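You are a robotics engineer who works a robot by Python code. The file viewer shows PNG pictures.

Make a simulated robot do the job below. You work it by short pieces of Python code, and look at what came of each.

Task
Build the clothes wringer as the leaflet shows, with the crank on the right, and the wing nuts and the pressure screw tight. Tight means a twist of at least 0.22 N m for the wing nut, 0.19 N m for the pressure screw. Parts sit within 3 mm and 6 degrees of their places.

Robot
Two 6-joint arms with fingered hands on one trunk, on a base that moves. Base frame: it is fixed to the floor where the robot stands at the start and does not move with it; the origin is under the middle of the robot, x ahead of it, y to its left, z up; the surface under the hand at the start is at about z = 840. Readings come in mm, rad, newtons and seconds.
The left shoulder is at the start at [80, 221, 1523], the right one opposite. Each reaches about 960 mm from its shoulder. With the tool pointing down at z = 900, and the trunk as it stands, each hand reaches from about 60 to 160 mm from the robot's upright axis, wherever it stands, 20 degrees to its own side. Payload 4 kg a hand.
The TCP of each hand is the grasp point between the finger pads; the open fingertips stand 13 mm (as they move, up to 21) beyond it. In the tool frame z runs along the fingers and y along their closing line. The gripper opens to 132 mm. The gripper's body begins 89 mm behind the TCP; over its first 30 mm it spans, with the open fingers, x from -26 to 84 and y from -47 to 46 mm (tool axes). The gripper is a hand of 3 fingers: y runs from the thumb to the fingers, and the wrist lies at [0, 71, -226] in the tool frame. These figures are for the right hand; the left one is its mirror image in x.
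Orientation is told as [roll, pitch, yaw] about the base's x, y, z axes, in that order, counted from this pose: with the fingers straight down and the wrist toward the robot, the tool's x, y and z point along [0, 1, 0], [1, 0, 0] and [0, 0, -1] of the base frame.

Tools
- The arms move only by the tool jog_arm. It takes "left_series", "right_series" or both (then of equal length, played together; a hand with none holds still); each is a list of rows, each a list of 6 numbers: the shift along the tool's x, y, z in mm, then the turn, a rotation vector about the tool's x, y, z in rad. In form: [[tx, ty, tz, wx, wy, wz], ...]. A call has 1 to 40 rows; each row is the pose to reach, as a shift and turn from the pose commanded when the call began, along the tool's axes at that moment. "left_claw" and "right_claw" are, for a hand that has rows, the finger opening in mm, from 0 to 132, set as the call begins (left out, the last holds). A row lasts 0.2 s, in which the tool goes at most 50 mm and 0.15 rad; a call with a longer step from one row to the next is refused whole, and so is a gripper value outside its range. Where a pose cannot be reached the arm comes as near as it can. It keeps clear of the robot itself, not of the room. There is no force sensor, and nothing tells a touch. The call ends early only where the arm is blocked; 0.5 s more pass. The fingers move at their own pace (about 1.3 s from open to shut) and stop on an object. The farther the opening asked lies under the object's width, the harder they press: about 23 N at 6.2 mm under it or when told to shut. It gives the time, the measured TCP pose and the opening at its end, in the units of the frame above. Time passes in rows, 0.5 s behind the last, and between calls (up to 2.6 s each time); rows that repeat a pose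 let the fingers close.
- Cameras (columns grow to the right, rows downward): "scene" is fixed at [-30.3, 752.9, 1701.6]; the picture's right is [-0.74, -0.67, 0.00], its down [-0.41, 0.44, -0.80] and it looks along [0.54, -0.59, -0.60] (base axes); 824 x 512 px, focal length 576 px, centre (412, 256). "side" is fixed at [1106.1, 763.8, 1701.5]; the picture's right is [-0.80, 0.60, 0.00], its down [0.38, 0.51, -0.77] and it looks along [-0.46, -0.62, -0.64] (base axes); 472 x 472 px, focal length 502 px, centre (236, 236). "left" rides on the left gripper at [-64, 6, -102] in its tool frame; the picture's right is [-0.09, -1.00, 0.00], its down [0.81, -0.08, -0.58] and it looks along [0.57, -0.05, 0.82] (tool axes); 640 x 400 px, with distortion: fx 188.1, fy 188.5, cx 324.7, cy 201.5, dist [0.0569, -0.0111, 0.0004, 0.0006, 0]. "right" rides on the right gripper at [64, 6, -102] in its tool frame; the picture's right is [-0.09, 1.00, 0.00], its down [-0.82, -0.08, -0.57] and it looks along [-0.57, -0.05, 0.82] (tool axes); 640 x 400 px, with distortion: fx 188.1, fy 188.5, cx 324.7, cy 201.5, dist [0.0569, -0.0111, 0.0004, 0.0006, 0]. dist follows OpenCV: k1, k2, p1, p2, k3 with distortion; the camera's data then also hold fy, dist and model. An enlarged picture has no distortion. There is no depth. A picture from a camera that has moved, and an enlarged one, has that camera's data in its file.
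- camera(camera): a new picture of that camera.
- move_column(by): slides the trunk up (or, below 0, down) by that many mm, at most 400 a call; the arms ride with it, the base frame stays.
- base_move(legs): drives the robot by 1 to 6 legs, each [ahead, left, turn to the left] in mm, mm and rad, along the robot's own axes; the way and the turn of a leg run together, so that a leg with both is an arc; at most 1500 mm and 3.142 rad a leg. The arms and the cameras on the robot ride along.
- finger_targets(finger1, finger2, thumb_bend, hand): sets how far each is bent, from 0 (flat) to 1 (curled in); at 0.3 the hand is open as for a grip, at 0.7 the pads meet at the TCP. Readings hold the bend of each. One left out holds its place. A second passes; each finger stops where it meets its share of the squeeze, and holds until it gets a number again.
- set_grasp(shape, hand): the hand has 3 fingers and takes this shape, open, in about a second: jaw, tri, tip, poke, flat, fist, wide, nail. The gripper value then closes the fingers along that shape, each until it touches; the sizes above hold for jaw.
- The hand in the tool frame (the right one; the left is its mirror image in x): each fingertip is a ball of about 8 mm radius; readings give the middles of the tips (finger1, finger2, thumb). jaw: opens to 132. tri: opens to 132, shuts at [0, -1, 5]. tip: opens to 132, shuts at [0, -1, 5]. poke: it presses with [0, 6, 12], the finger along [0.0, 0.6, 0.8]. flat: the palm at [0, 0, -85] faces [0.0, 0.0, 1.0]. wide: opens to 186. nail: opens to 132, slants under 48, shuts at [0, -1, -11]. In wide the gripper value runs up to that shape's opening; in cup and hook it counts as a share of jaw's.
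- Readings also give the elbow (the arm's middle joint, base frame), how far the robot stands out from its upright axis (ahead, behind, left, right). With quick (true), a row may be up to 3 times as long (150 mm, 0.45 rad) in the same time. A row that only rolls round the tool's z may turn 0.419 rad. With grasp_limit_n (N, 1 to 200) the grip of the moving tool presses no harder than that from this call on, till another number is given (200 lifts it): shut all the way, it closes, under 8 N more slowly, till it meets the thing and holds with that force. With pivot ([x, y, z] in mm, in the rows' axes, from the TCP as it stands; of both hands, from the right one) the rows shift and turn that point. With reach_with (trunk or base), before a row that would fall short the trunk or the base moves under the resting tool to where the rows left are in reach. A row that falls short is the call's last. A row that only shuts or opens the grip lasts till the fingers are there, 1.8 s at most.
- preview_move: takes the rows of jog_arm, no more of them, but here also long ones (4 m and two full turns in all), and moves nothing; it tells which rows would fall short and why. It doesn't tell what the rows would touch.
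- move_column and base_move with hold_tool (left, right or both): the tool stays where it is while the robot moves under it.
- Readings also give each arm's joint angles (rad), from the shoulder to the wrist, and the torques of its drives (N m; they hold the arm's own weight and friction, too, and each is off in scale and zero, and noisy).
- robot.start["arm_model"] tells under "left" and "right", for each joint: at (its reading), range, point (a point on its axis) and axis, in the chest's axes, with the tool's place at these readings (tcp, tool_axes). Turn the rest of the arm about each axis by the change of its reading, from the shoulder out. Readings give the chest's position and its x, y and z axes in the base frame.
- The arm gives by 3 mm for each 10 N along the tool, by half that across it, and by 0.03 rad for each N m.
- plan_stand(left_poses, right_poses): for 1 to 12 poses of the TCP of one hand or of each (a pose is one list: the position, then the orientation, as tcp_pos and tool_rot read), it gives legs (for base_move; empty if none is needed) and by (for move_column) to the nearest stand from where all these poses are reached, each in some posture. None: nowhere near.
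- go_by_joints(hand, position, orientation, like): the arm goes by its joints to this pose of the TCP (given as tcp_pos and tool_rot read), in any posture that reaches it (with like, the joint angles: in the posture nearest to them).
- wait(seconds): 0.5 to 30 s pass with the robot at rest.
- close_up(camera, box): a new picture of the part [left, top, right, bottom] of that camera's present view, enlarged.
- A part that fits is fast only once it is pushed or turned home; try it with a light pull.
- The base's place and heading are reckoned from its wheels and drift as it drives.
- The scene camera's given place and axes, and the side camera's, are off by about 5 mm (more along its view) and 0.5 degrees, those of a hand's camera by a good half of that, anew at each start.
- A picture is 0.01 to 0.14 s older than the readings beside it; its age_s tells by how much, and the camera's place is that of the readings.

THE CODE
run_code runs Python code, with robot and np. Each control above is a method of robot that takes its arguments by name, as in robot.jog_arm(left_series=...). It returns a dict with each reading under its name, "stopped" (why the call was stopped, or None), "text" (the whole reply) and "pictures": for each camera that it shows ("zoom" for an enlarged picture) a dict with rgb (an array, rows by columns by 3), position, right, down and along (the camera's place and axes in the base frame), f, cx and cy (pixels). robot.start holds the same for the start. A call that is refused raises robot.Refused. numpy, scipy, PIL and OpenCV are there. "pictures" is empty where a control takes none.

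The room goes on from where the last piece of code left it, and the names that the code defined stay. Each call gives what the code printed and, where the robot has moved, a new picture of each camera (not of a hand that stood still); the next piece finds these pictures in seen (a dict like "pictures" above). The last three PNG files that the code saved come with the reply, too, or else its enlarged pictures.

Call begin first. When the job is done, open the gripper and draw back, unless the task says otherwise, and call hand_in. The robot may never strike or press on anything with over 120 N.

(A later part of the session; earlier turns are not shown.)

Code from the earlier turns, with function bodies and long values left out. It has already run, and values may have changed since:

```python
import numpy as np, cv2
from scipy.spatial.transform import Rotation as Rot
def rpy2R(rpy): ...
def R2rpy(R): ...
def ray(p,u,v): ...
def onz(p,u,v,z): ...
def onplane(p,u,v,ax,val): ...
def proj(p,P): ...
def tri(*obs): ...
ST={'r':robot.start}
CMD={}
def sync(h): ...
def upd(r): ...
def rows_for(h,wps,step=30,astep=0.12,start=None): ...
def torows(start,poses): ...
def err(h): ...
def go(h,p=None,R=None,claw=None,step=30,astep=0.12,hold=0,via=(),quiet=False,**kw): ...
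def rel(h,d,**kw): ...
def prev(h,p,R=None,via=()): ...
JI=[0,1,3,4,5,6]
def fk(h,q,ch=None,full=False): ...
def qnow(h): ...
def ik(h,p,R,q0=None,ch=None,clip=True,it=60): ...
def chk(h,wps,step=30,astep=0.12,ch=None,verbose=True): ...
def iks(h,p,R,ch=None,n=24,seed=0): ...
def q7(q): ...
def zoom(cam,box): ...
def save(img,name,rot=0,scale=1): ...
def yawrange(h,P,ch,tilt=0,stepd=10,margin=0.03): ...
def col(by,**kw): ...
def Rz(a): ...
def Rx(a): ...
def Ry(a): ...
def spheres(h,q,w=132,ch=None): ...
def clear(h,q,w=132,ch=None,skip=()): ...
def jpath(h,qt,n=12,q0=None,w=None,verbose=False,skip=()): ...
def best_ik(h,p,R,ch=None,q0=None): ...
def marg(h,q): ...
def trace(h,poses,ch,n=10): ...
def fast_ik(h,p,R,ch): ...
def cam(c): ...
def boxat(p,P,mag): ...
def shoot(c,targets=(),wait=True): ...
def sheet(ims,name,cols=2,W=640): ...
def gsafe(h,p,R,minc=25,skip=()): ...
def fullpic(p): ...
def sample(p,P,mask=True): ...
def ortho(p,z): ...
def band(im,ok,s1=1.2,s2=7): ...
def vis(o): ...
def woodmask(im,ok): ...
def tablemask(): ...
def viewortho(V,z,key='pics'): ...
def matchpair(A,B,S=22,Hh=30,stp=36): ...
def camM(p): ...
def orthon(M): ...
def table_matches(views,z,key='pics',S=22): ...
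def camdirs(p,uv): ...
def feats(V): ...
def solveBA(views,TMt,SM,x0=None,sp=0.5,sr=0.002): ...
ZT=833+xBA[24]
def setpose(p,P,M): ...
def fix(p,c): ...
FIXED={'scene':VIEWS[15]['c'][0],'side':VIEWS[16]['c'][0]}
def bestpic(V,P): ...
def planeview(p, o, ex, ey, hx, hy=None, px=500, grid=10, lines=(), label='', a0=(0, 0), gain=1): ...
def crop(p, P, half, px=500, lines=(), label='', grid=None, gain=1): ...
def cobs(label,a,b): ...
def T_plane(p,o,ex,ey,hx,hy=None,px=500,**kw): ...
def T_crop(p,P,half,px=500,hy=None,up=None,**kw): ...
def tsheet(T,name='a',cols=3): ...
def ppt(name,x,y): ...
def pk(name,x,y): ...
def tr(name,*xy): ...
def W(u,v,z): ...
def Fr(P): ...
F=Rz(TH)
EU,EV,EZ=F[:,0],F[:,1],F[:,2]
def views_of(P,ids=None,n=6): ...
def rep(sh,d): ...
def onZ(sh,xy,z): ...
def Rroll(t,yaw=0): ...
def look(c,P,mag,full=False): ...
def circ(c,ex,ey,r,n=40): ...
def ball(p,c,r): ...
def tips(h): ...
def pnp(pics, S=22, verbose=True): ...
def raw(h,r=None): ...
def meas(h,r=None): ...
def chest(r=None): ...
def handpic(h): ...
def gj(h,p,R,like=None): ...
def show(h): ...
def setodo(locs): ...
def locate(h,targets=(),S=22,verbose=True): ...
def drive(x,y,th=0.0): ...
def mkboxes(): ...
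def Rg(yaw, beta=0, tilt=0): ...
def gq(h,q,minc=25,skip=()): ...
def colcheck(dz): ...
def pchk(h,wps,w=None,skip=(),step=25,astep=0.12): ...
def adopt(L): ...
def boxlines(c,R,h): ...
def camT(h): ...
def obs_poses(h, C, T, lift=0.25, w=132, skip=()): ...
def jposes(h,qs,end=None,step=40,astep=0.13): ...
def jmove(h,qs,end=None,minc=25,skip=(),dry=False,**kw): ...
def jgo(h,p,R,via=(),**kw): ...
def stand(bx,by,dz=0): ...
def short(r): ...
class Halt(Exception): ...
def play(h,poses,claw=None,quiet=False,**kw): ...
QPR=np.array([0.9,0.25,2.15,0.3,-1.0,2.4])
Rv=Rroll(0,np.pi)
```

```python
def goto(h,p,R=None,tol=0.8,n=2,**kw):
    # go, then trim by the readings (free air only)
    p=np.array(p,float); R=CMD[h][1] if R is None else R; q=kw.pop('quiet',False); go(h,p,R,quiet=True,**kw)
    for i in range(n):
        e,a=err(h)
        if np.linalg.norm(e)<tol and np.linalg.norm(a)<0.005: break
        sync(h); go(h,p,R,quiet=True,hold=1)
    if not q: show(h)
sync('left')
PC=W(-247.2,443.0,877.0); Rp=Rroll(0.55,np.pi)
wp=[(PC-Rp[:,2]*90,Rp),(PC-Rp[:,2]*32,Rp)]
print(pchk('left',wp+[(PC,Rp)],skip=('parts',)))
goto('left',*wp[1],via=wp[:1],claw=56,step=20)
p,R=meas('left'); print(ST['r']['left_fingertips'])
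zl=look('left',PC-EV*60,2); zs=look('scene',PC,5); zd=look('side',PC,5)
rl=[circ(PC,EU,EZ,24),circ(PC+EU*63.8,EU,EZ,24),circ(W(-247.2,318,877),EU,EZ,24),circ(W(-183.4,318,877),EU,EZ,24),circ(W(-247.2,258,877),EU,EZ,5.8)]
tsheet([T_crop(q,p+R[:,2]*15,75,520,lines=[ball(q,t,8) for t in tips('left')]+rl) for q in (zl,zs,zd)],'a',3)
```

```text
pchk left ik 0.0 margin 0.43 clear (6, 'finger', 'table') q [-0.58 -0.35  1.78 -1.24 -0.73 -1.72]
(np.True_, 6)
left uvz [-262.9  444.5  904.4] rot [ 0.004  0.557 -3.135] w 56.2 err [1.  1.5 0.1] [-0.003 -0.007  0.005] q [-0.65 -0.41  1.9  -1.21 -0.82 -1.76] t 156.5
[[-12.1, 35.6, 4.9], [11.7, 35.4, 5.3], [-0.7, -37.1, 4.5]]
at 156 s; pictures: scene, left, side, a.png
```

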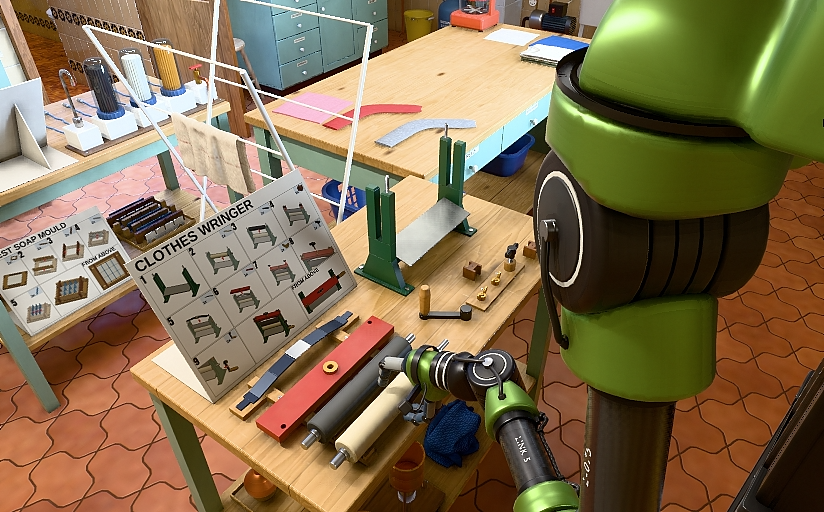

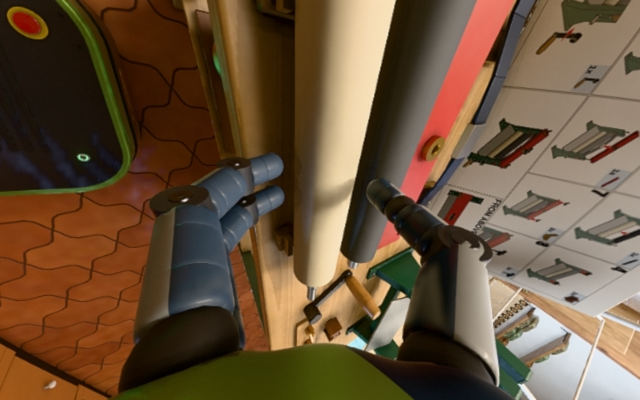

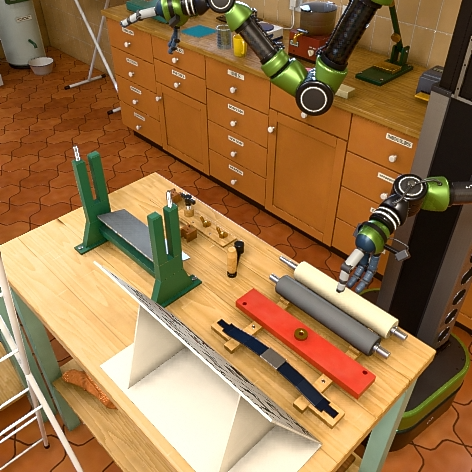

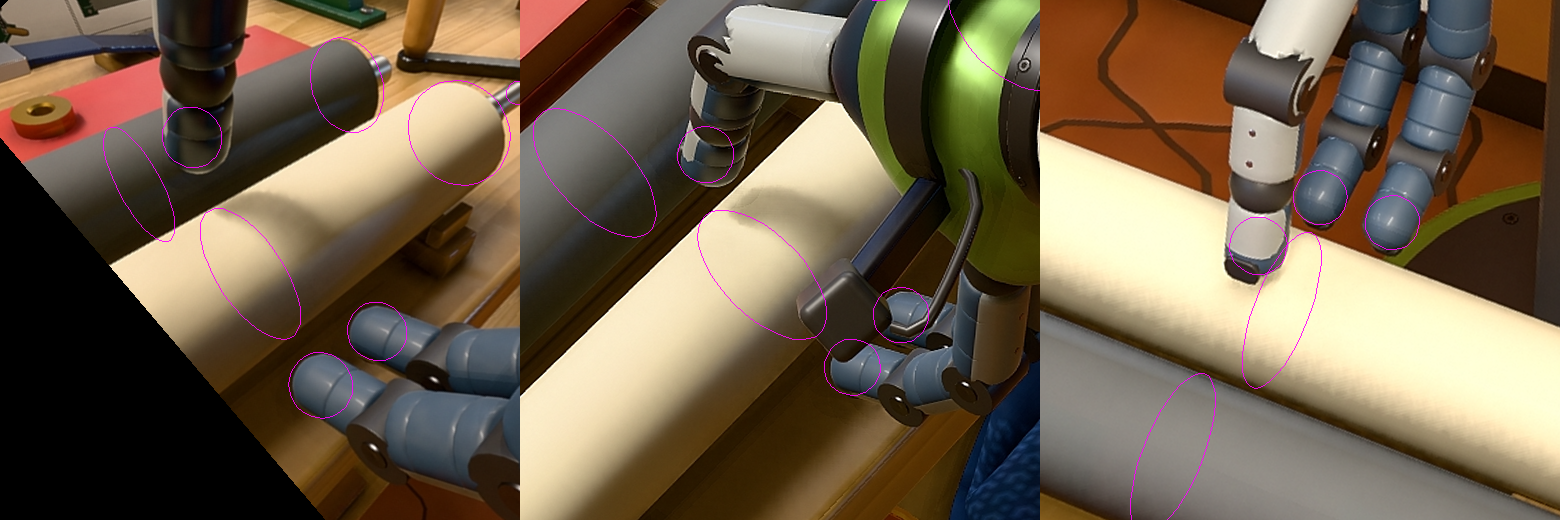

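```python
sync('left')
go('left',PC+Rp[:,1]*1.5+Rp[:,2]*0.5,Rp,step=8,hold=1); print(ST['r']['left_fingertips'])
go('left',claw=0,hold=4); print(ST['r']['left_fingertips'],ST['r']['left_joint torques'])
rel('left',EZ*30-EU*3,step=5,hold=2); print(ST['r']['left_fingertips'],ST['r']['left_joint torques'])
p,R=meas('left')
zl=look('left',p-EV*60,2); zs=look('scene',p,3); zd=look('side',p,3)
def rollerlines(c,ev,eu=None,spig=False):
    eu=np.cross(ev,EZ); eu/=np.linalg.norm(eu); ez=np.cross(eu,ev)
    return [circ(c+ev*s,eu,ez,r) for s,r in ((124,24),(-124,24),(133.9,10.5),(-133.9,10.5),(157,7.6),(-157,7.6))+(((-186,5.8),) if spig else ())]
rl=rollerlines(p+EV*1.5,EV,spig=True)
tsheet([T_crop(q,p-EV*(80 if q is zl else 0),(70 if q is zl else 170),530,lines=rl) for q in (zl,zs,zd)],'a',3)
```

```text
left uvz [-248.3  445.   876.1] rot [ 0.     0.545 -3.136] w 56.2 err [-0.1  2.   0.3] [-0.     0.005  0.006] q [-0.6  -0.36  1.79 -1.24 -0.75 -1.72] t 158.0
[[-12.1, 35.6, 4.9], [11.7, 35.4, 5.3], [-0.7, -37.1, 4.5]]
left uvz [-247.2  445.3  876.3] rot [ 0.     0.545 -3.136] w 42.0 err [1.  2.3 0.5] [-0.     0.005  0.006] q [-0.6  -0.36  1.79 -1.24 -0.75 -1.71] t 160.0
[[-11.4, 27.5, 4.7], [11.6, 27.2, 5.4], [0.0, -30.2, 2.9]] [-1.27, 2.79, -1.87, 9.54, -0.27, 0.13, 0.01]
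left uvz [-252.7  442.9  905. ] rot [ 0.     0.544 -3.136] w 41.4 err [-1.5 -0.1 -0.8] [-0.     0.006  0.006] q [-0.62 -0.39  1.9  -1.17 -0.79 -1.82] t 161.9
[[-11.6, 28.3, 5.3], [12.2, 27.4, 5.7], [0.3, -28.6, 3.3]] [-1.61, 5.63, -1.96, 13.24, -1.4, 0.52, -0.04]
at 162 s; pictures: scene, left, side, a.png
```

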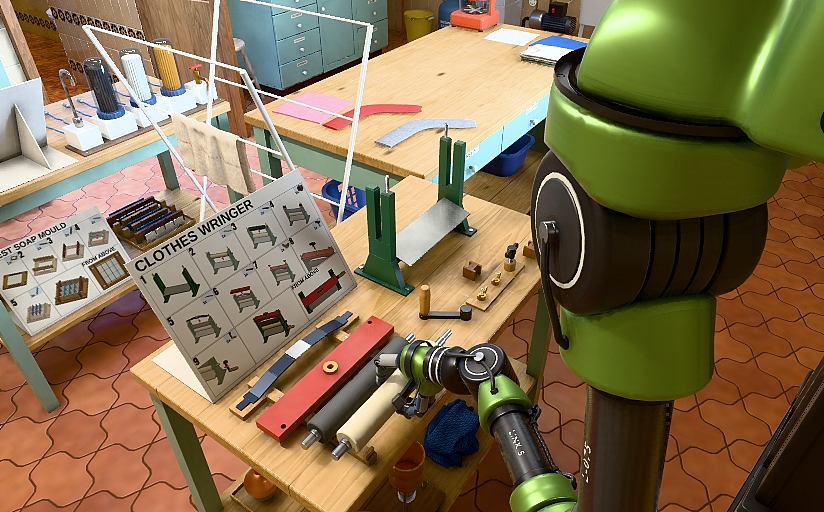

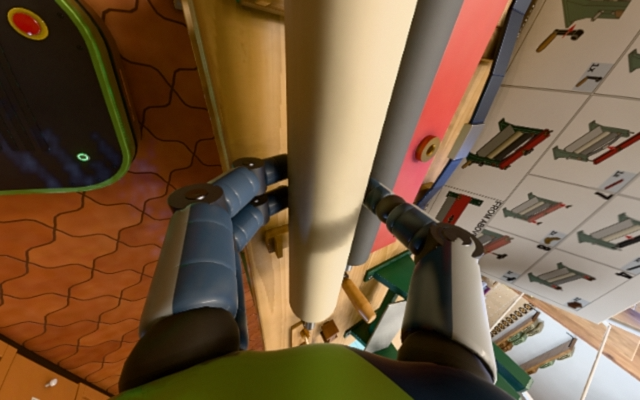

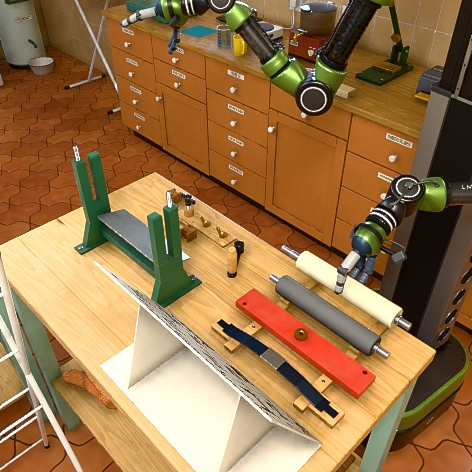

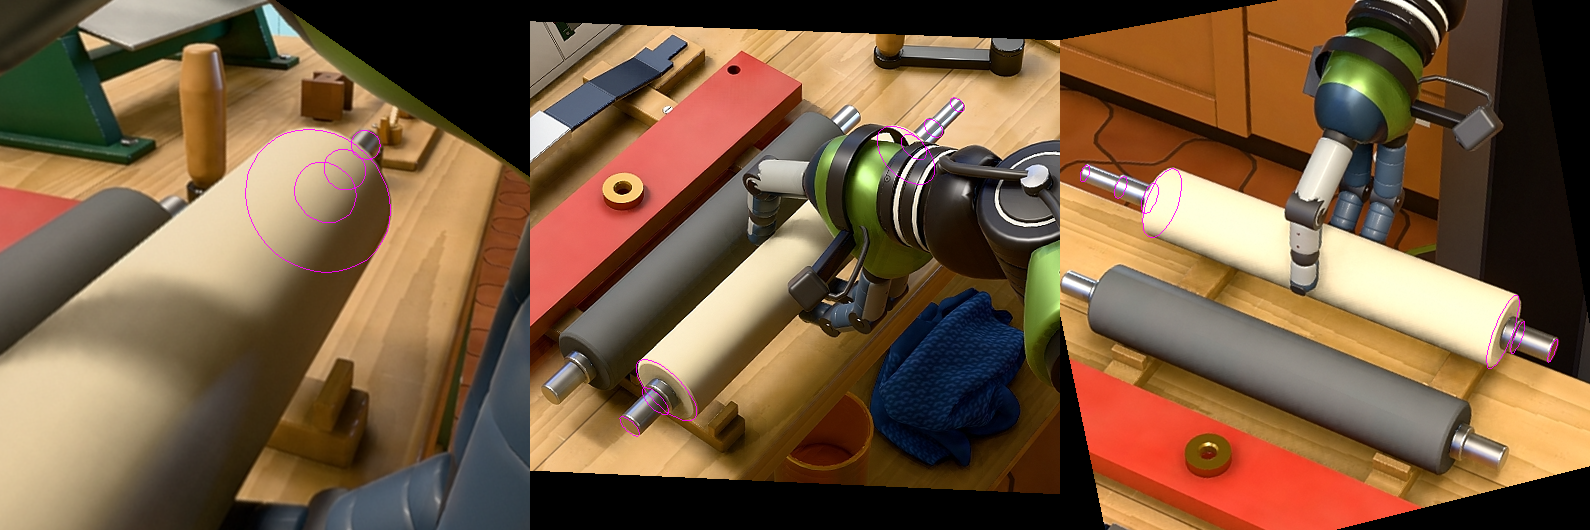

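```python
wp=[(W(-250,440,960),Rroll(0.4,np.pi)),(W(-215,410,1060),Rv)]
ok,c=pchk('left',wp,skip=('parts',))
if ok:
    go('left',*wp[1],via=wp[:1],step=14,astep=0.06); print(ST['r']['left_fingertips'])
    col(100); print(ST['r']['left_width'])
    drive(140,-50); print(ST['r']['left_width'],ST['r']['left_fingertips']); show('left')
    p,R=meas('left'); zs=look('scene',p,2.5); zd=look('side',p,2.5)
    rl=rollerlines(p-R[:,0]*1.5,-R[:,0],spig=True)
    tsheet([T_crop(q,p,190,750,lines=rl) for q in (zs,zd)],'a',2)
```

```text
pchk left ik 0.0 margin 0.29 clear (58, 'finger', 'table') q [-0.4   0.09  2.11 -0.34 -1.58 -2.71]
left uvz [-214.8  410.1 1061.4] rot [ 0.    -0.007 -3.141] w 41.6 err [0.2 0.1 1.4] [-0.     0.007  0.001] q [-0.41  0.09  2.12 -0.34 -1.6  -2.71] t 165.1
[[-12.6, 26.5, 6.1], [11.7, 28.5, 5.4], [0.2, -29.8, 2.3]]
column None [-833.0, 7.0] [2.9, 178.0, 1580.4]
41.4
base [138.9, -46.5, -0.018] None
41.3 [[-12.0, 26.4, 5.0], [12.8, 26.9, 5.2], [0.4, -30.1, 3.5]]
left uvz [-106.7  167.4 1160.7] rot [ 0.002 -0.007  3.141] w 41.3 err [0. 0. 0.] [0. 0. 0.] q [-0.41  0.09  2.13 -0.34 -1.6  -2.71] t 169.8
at 170 s; pictures: scene, right, left, side, a.png
```

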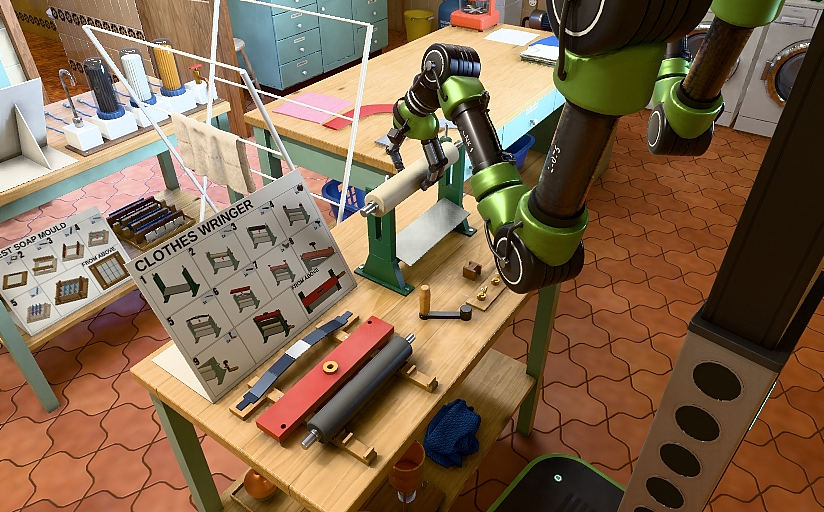

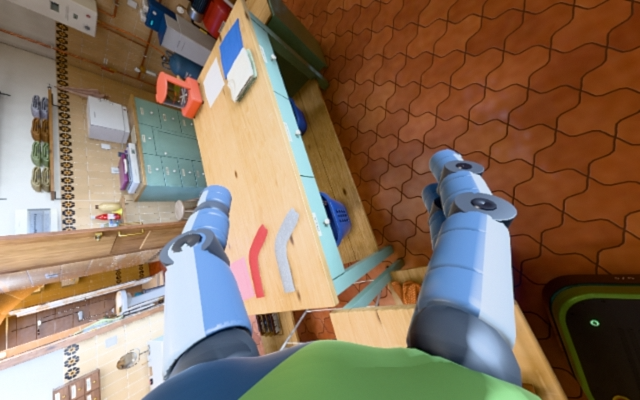

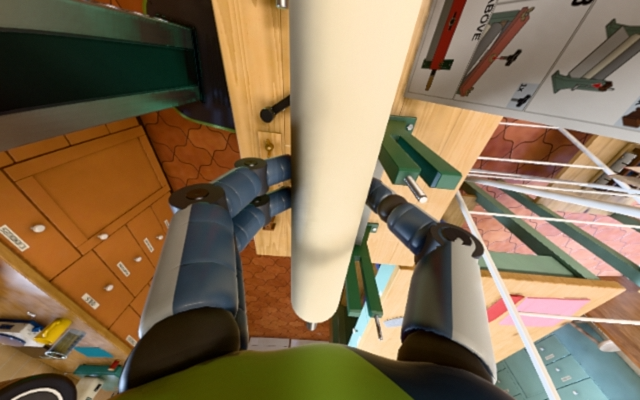

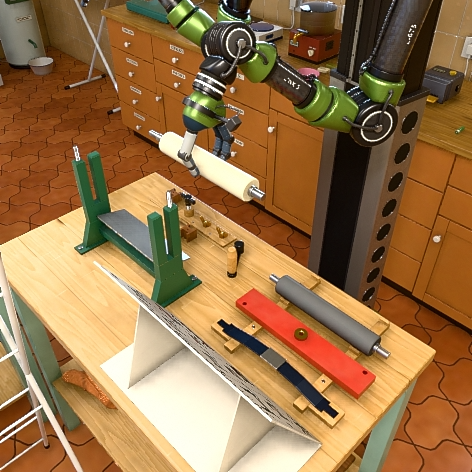

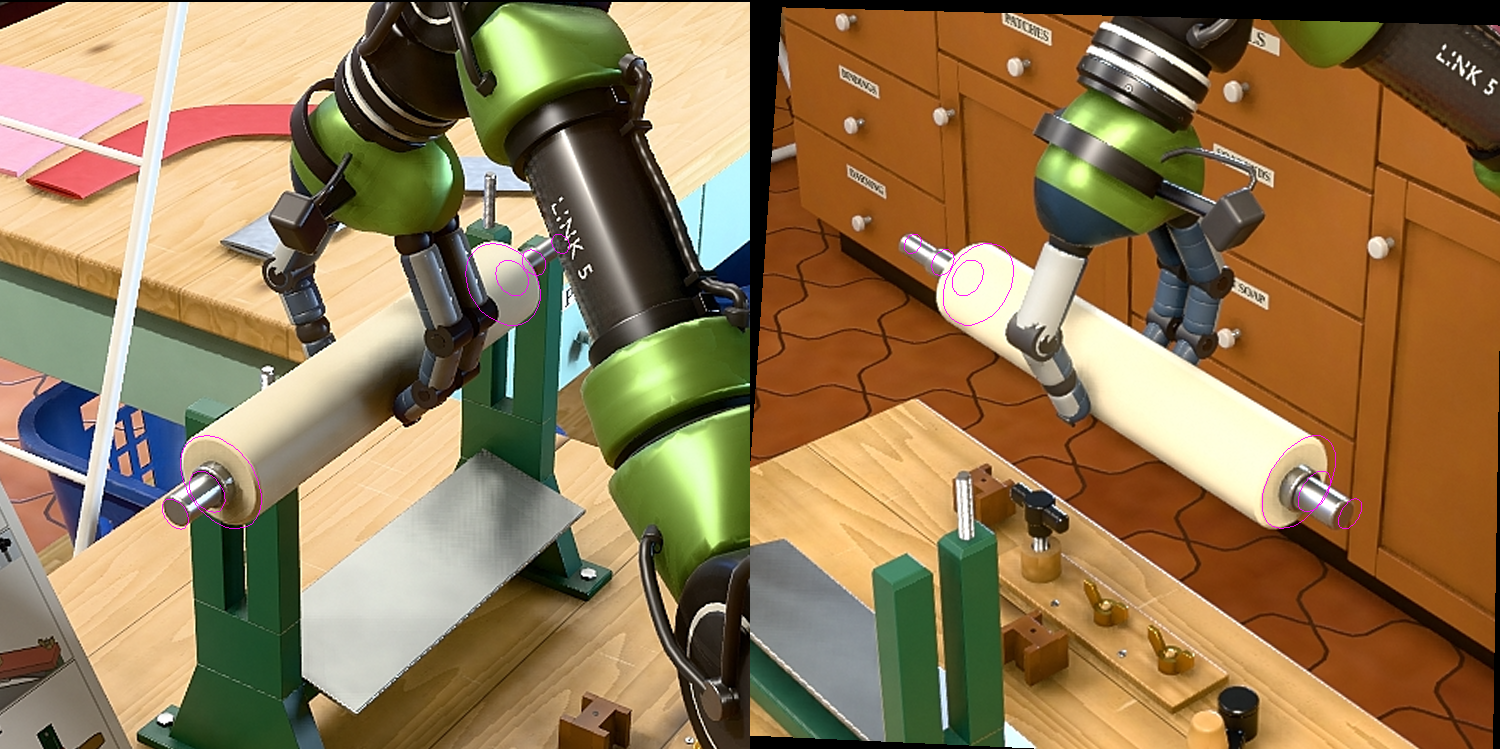

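```python
wp=[(W(-60,30,1160),Rv),(W(0,0,1152),Rv)]
ok,c=pchk('left',wp)
goto('left',*wp[1],via=wp[:1],step=18)
def ends_sheet(PL,PR,cams=('scene','side'),half=32,lines=(),px=520,extra=()):
    T=[]
    for P in (PL,PR):
        for c in cams: T.append(T_crop(look(c,P,6),P,half,px,lines=lines,label=c,gain=1.2))
    tsheet(T+list(extra),'a',len(cams)); return T
p,R=meas('left'); rl=rollerlines(p-R[:,0]*1.5,-R[:,0],spig=True)
T=ends_sheet(p+EV*148,p-EV*165,lines=rl[2:],half=40,px=640)
```

```text
pchk left ik 0.0 margin 0.32 clear (43, 'finger', 'studL') q [-0.56  0.54  1.43 -0.43 -1.42 -2.5 ]
left uvz [   0.4    0.3 1151.6] rot [ 0.    -0.003  3.142] w 41.3 err [ 0.4  0.3 -0.4] [ 0.     0.003 -0.   ] q [-0.56  0.53  1.46 -0.44 -1.43 -2.49] t 173.9
at 174 s; pictures: scene, left, side, a.png
```

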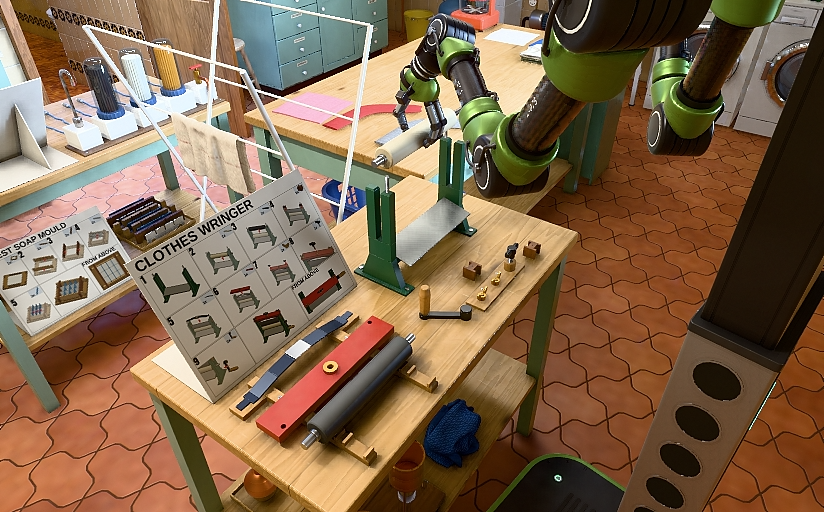

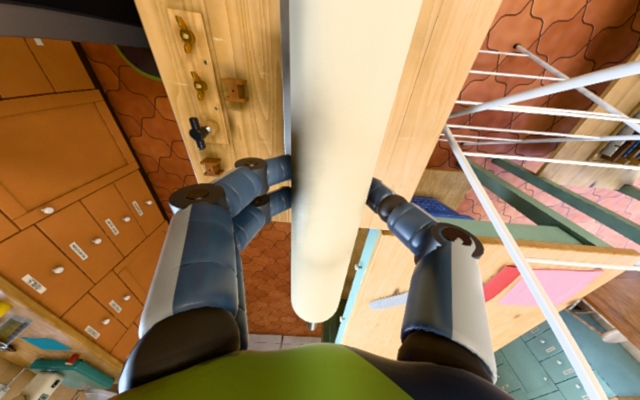

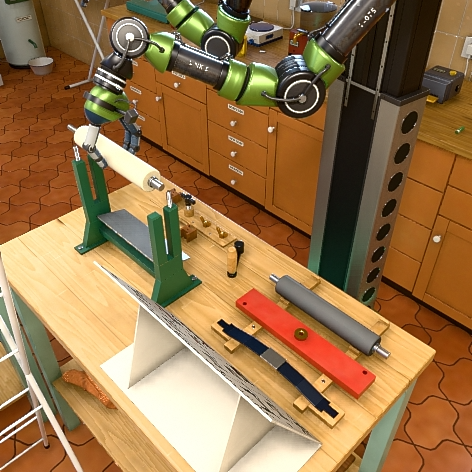

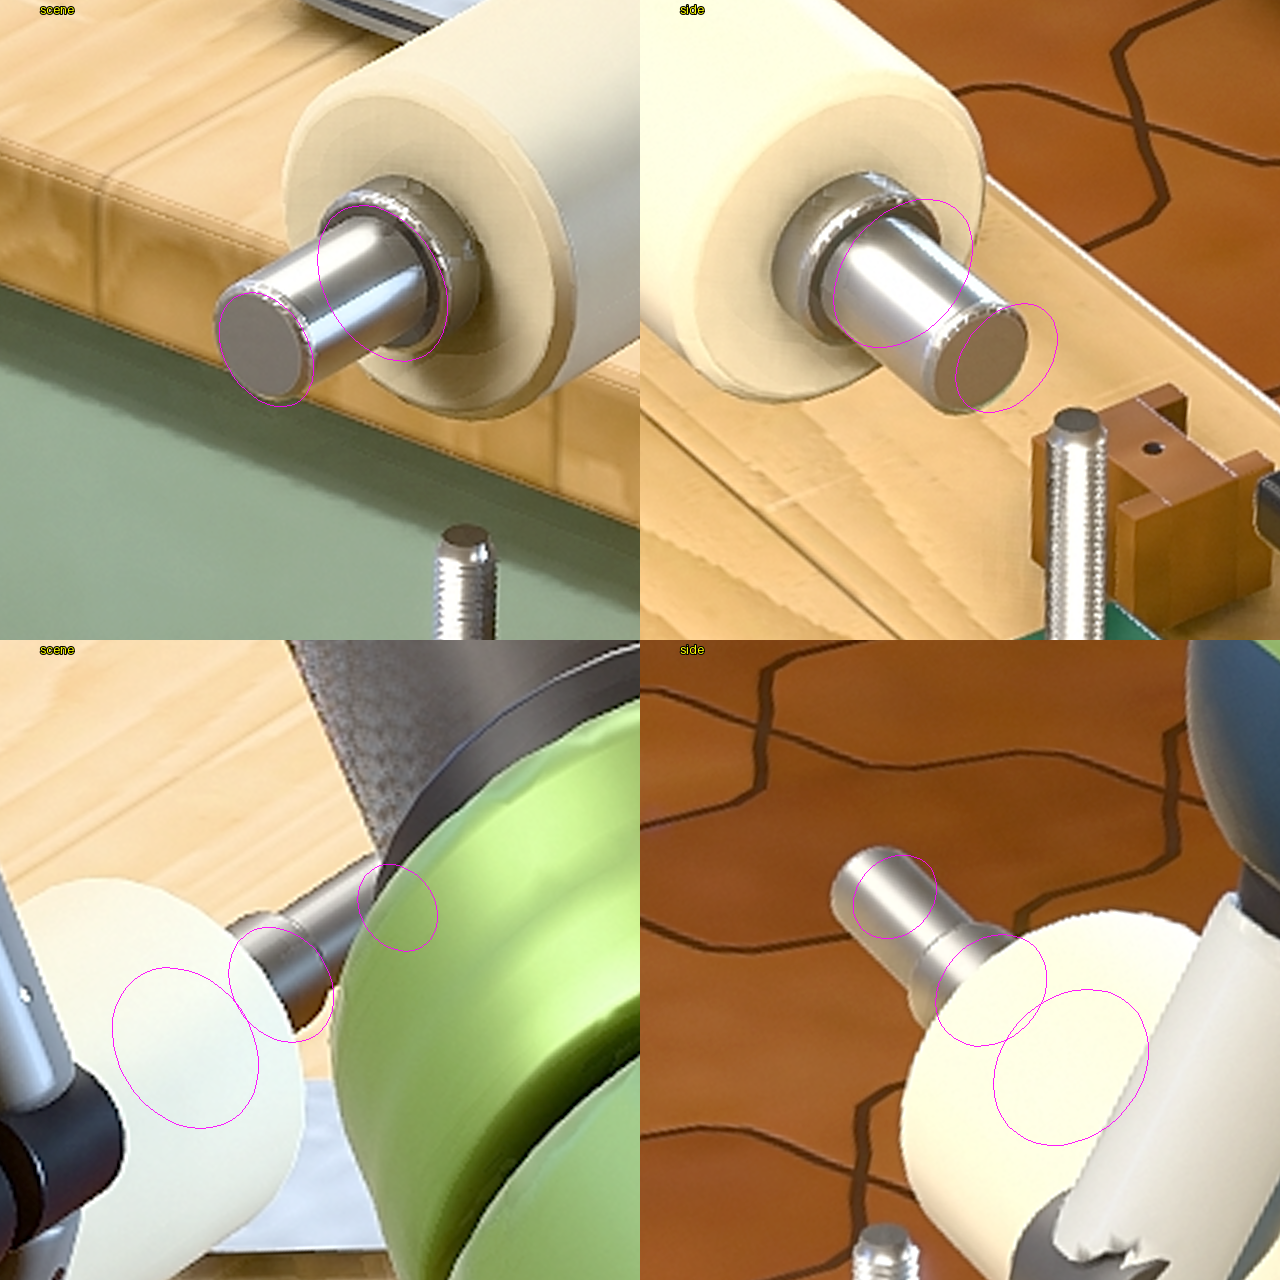

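```python
A,e=tr('a',(260,347),(980,361)); print(Fr(A),e)
B,e=tr('a',(282,971),(964,984)); print(Fr(B),e)
print(np.linalg.norm(A-B))
def correct(h,cur_c,cur_ev,tgt_c,tgt_ev,**kw):
    # move so that a held axis (centre, direction) goes to the target
    cur_ev=cur_ev/np.linalg.norm(cur_ev); ax=np.cross(cur_ev,tgt_ev); dR=Rot.from_rotvec(ax).as_matrix()
    p,R=CMD[h]; print('shift',(F.T@(tgt_c-cur_c)).round(1),'turn',(F.T@ax).round(4))
    return go(h,tgt_c+dR@(p-cur_c),dR@R,**kw)
correct('left',(A+B)/2,A-B,W(0,0,1104),EV,step=10,hold=1)
c=W(0,0,1104); rl=rollerlines(c,EV,spig=True)
T=ends_sheet(c+EV*148,c-EV*160,lines=rl[2:],half=40,px=640)
```

```text
[   3.012  156.774 1150.725] [0.3, 0.3]
[   2.58  -158.88  1151.553] [0.2, 0.2]
315.65616942868877
shift [ -2.8   1.1 -47.1] turn [0.003 0.    0.001]
left uvz [  -3.6    2.5 1104.6] rot [ 0.    -0.003  3.142] w 41.3 err [-0.8  1.5 -0.3] [-0.003  0.003 -0.001] q [-0.57  0.48  1.39 -0.45 -1.33 -2.44] t 175.4
at 175 s; pictures: scene, left, side, a.png
```

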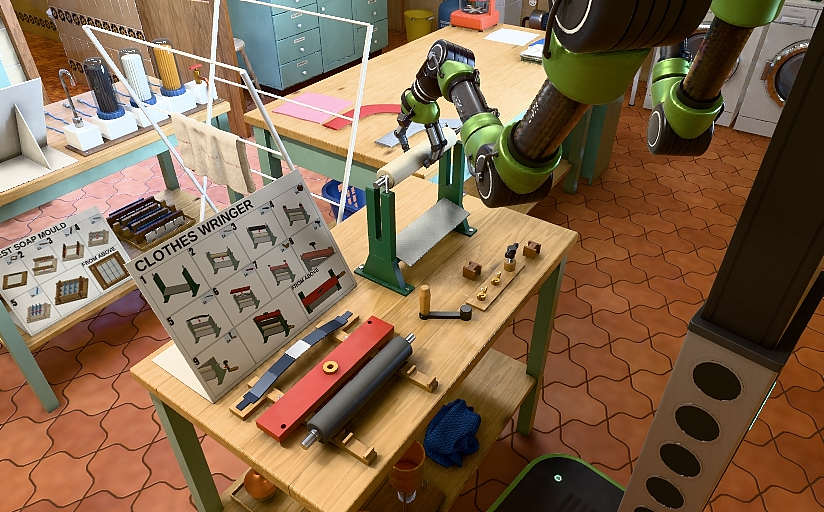

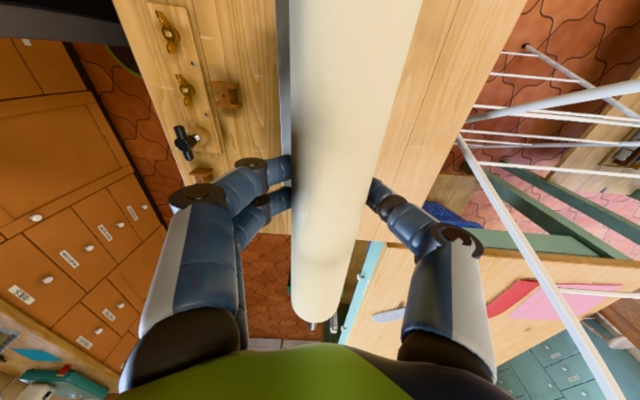

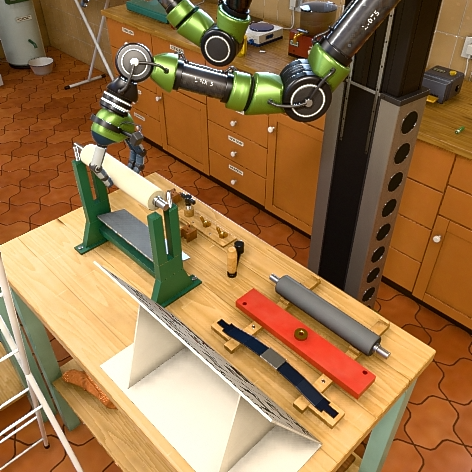

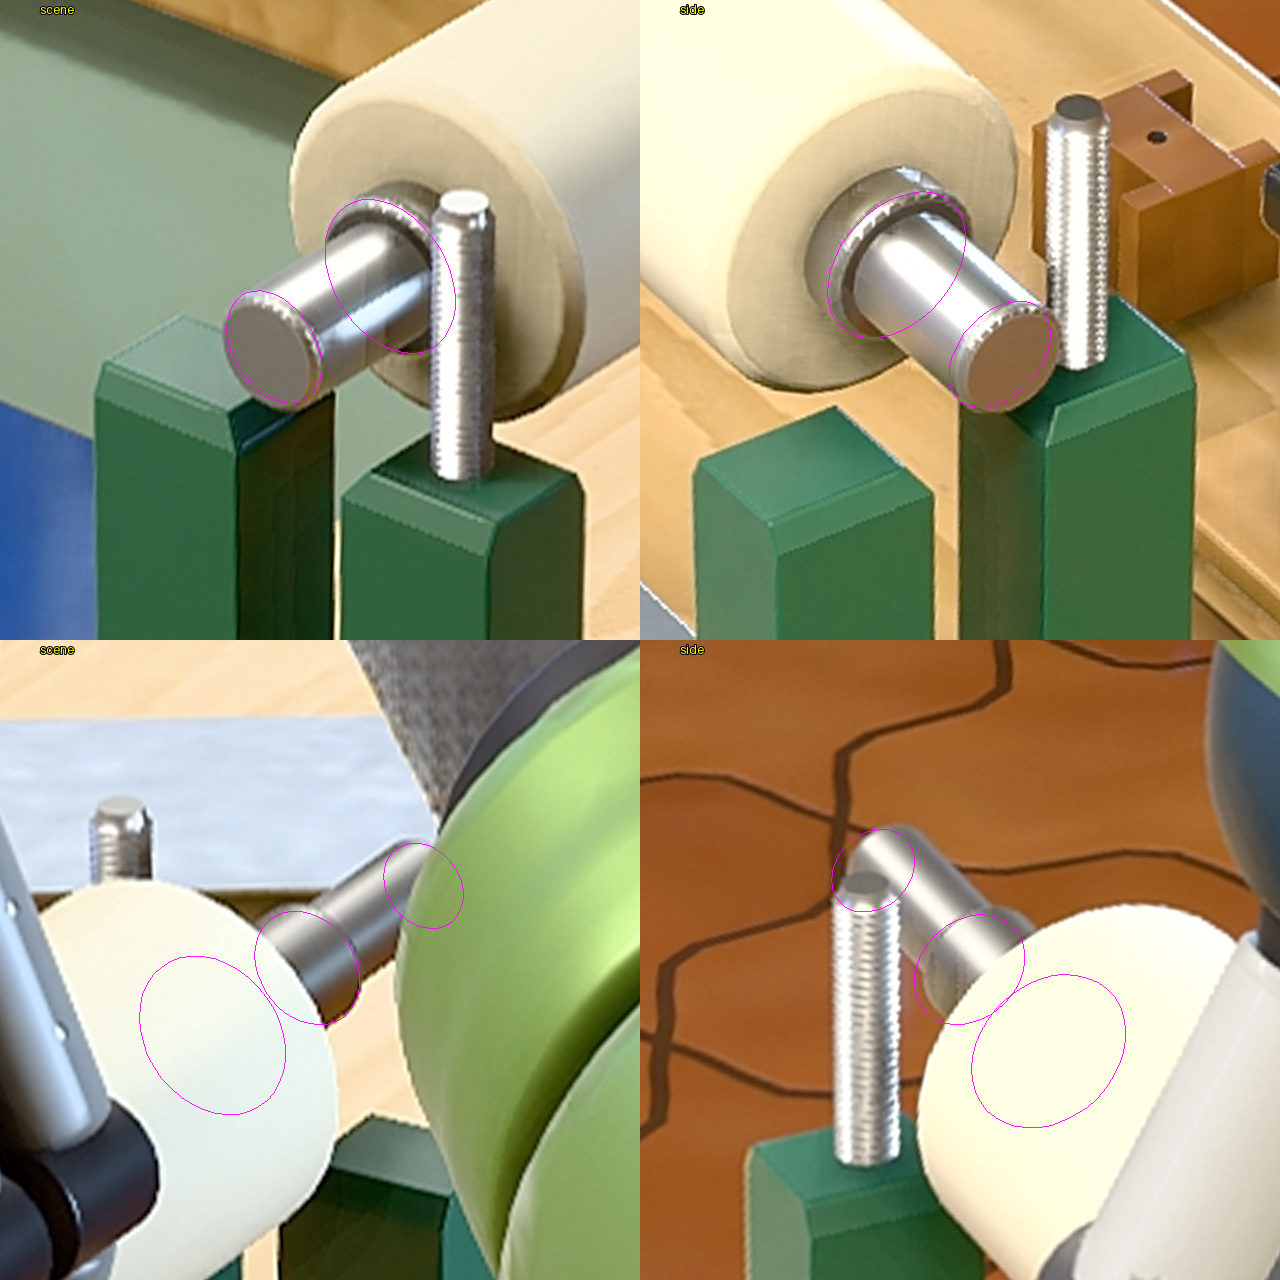

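```python
A,e=tr('a',(269,354),(1008,360)); print(Fr(A),e)
B,e=tr('a',(307,966),(982,961)); print(Fr(B),e)
correct('left',(A+B)/2,A-B,W(0,0,1098),EV,step=4,hold=1)
def tq(h): return np.array(ST['r'][h+'_joint torques'])[JI]
for dz in (-10,-12,-30,-40):
    rel('left',EZ*dz,step=4 if dz>-20 else 8); print('   ',tq('left'),ST['r']['left_fingertips'])
    if abs(err('left')[0][2])>3: break
c=W(0,0,meas('left')[0][2]); rl=rollerlines(c,EV,spig=True)
T=ends_sheet(c+EV*148,c-EV*140,lines=rl[2:],half=45,px=520)
```

```text
[  -0.249  158.329 1103.87 ] [0.1, 0.1]
[  -0.94  -155.396 1105.553] [0.3, 0.3]
shift [ 0.6 -1.5 -6.7] turn [ 0.005 -0.     0.002]
left uvz [  -3.6    0.6 1098.5] rot [-0.007  0.002 -3.134] w 41.3 err [-1.4  1.   0.3] [-0.001 -0.002  0.004] q [-0.57  0.49  1.37 -0.46 -1.32 -2.43] t 176.2
left uvz [  -2.8    0.6 1087.1] rot [-0.006  0.002 -3.132] w 41.3 err [-0.6  1.  -1.1] [-0.002 -0.002  0.006] q [-0.57  0.48  1.34 -0.46 -1.29 -2.41] t 177.2
    [-1.34 23.46 11.89 -0.42  0.92  0.01] [[-12.0, 26.4, 5.0], [12.7, 26.0, 5.0], [0.4, -30.1, 3.5]]
left uvz [  -3.3   -0.1 1076.7] rot [-0.008 -0.001 -3.135] w 41.4 err [-1.1  0.3  0.5] [0.    0.001 0.003] q [-0.57  0.48  1.31 -0.47 -1.26 -2.4 ] t 178.2
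    [-0.88 24.84 12.21 -0.53  0.97  0.08] [[-12.0, 26.4, 5.0], [12.7, 26.0, 5.0], [0.4, -30.1, 3.5]]
left uvz [  -3.2   -0.2 1045.6] rot [-0.008 -0.001 -3.135] w 41.4 err [-1.   0.2 -0.6] [0.    0.001 0.003] q [-0.57  0.47  1.24 -0.48 -1.19 -2.36] t 179.4
    [-0.89 23.28 12.43 -0.53  0.85  0.02] [[-12.0, 26.4, 5.0], [12.7, 26.0, 5.0], [0.4, -30.1, 3.5]]
left uvz [  -1.7   -0.1 1006.2] rot [-0.005  0.    -3.136] w 41.7 err [0.5 0.3 0. ] [-0.003  0.     0.002] q [-0.57  0.48  1.11 -0.51 -1.09 -2.3 ] t 180.8
    [-0.64 23.81 12.89 -0.67  0.82  0.01] [[-12.0, 26.4, 5.0], [11.4, 26.8, 4.9], [0.4, -30.1, 3.5]]
at 181 s; pictures: scene, left, side, a.png
```

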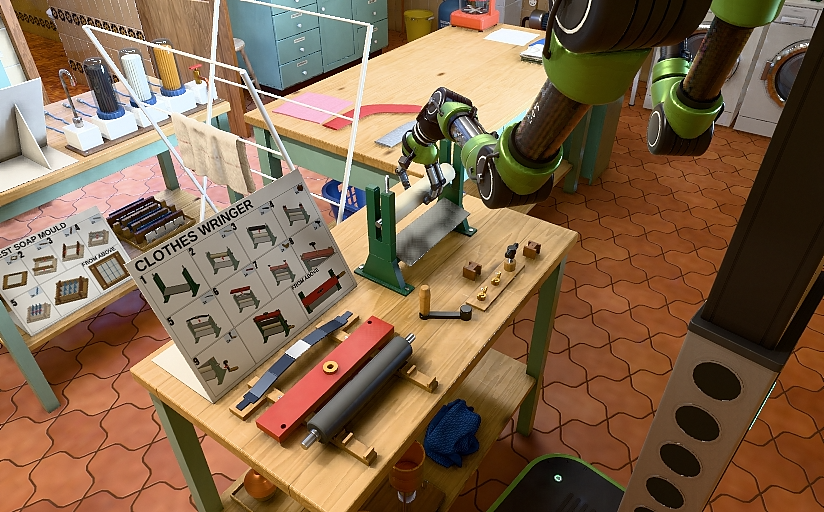

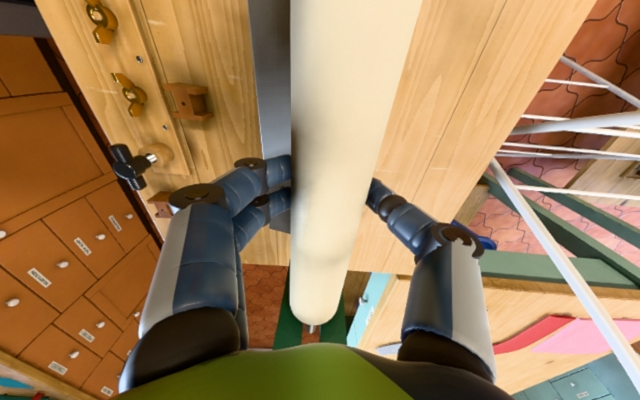

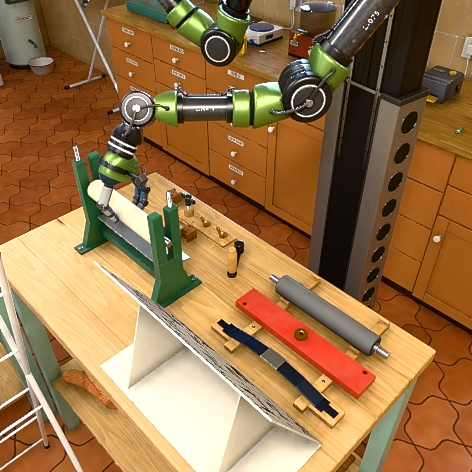

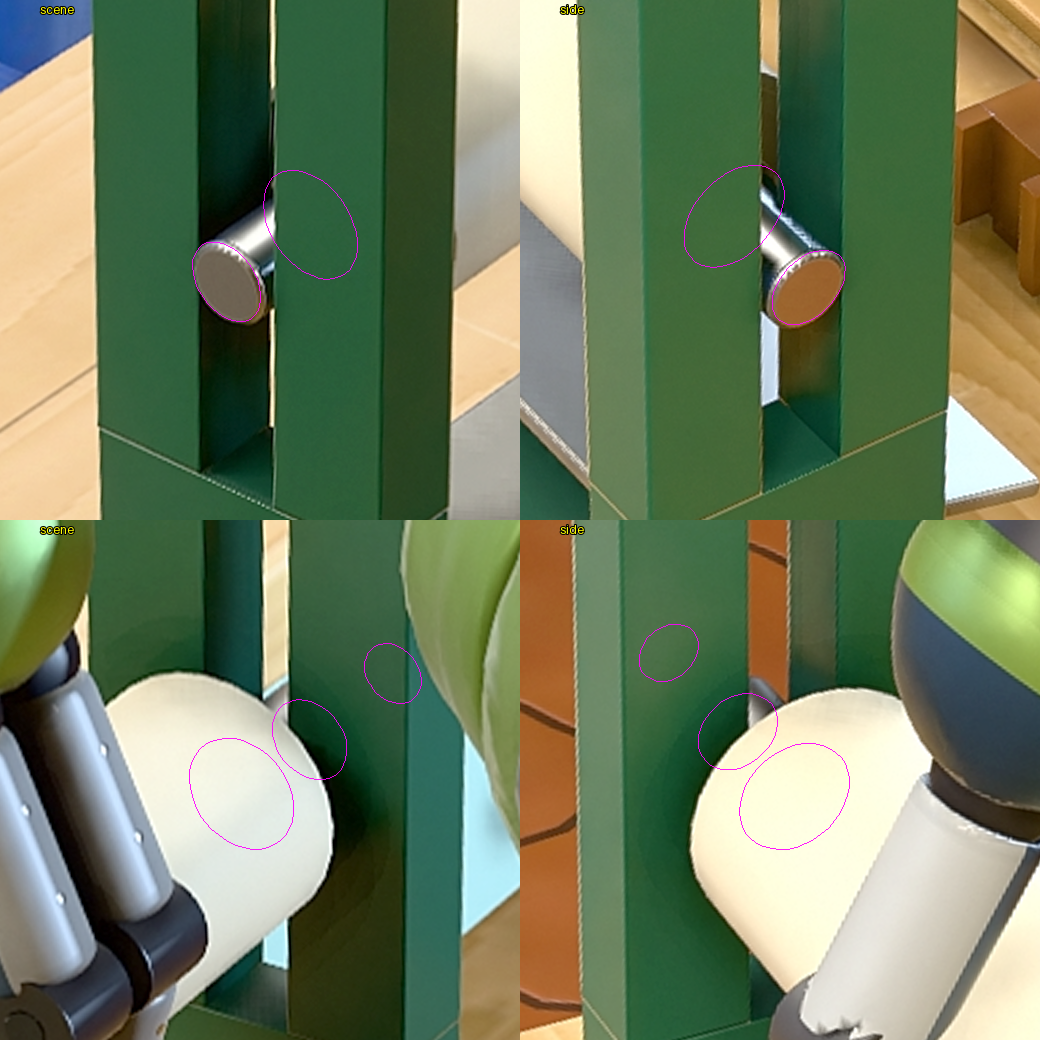

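```python
print(pchk('left',[(CMD['left'][0]-EZ*40,None)],skip=('tray',)))
for dz in (-28,-6,-4,-2):
    rel('left',EZ*dz,step=7 if dz<-20 else 2); print('   ',tq('left'),ST['r']['left_fingertips'])
go('left',claw=66,hold=3)
rel('left',EZ*70,step=14)
c=W(0,0,968); rl=rollerlines(c,EV,spig=True)
T=ends_sheet(c+EV*148,c-EV*140,lines=rl[0:],half=45,px=520)
```

```text
pchk left ik 0.0 margin 0.74 clear (44, 'cam', 'upL') q [-0.56  0.52  0.93 -0.54 -0.95 -2.22]
(np.True_, 44)
left uvz [ -2.7  -0.1 978.8] rot [-0.006  0.001 -3.134] w 41.7 err [-0.5  0.3  0.6] [-0.002 -0.001  0.004] q [-0.57  0.49  1.01 -0.53 -1.01 -2.24] t 181.9
    [-1.36 24.48 11.95 -0.51  0.76  0.08] [[-12.0, 26.4, 5.0], [11.4, 26.8, 4.9], [0.4, -30.1, 3.5]]
left uvz [ -4.1   0.5 972.3] rot [-0.006  0.002 -3.134] w 41.7 err [-1.9  0.9  0.1] [-0.002 -0.002  0.004] q [-0.57  0.49  0.99 -0.54 -0.99 -2.23] t 182.9
    [-0.83 24.73 12.17 -0.55  0.77  0.03] [[-12.0, 26.4, 5.0], [11.4, 26.8, 4.9], [0.4, -30.1, 3.5]]
left uvz [ -2.4   0.4 968.7] rot [-0.006  0.002 -3.134] w 41.7 err [-0.2  0.8  0.5] [-0.002 -0.002  0.004] q [-0.57  0.5   0.97 -0.55 -0.98 -2.22] t 183.6
    [-0.8  24.44 11.87 -0.6   0.8   0.06] [[-12.0, 26.4, 5.0], [11.4, 26.8, 4.9], [0.4, -30.1, 3.5]]
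left uvz [ -2.3   0.4 968.2] rot [-0.007  0.002 -3.137] w 41.7 err [-0.1  0.8  2. ] [-0.001 -0.002  0.001] q [-0.57  0.5   0.96 -0.55 -0.97 -2.22] t 184.2
    [-0.63 23.8  11.11 -0.45  0.98  0.16] [[-12.0, 26.4, 5.0], [11.4, 26.8, 4.9], [0.4, -30.1, 3.5]]
left uvz [ -2.4   1.1 967.5] rot [-0.005  0.002 -3.134] w 65.4 err [-0.2  1.5  1.3] [-0.003 -0.002  0.004] q [-0.57  0.5   0.96 -0.55 -0.97 -2.22] t 185.9
left uvz [  -2.     1.6 1036.5] rot [-0.005  0.002 -3.134] w 65.4 err [0.2 2.1 0.3] [-0.003 -0.002  0.004] q [-0.57  0.48  1.2  -0.49 -1.16 -2.34] t 188.1
at 188 s; pictures: scene, left, side, a.png
```

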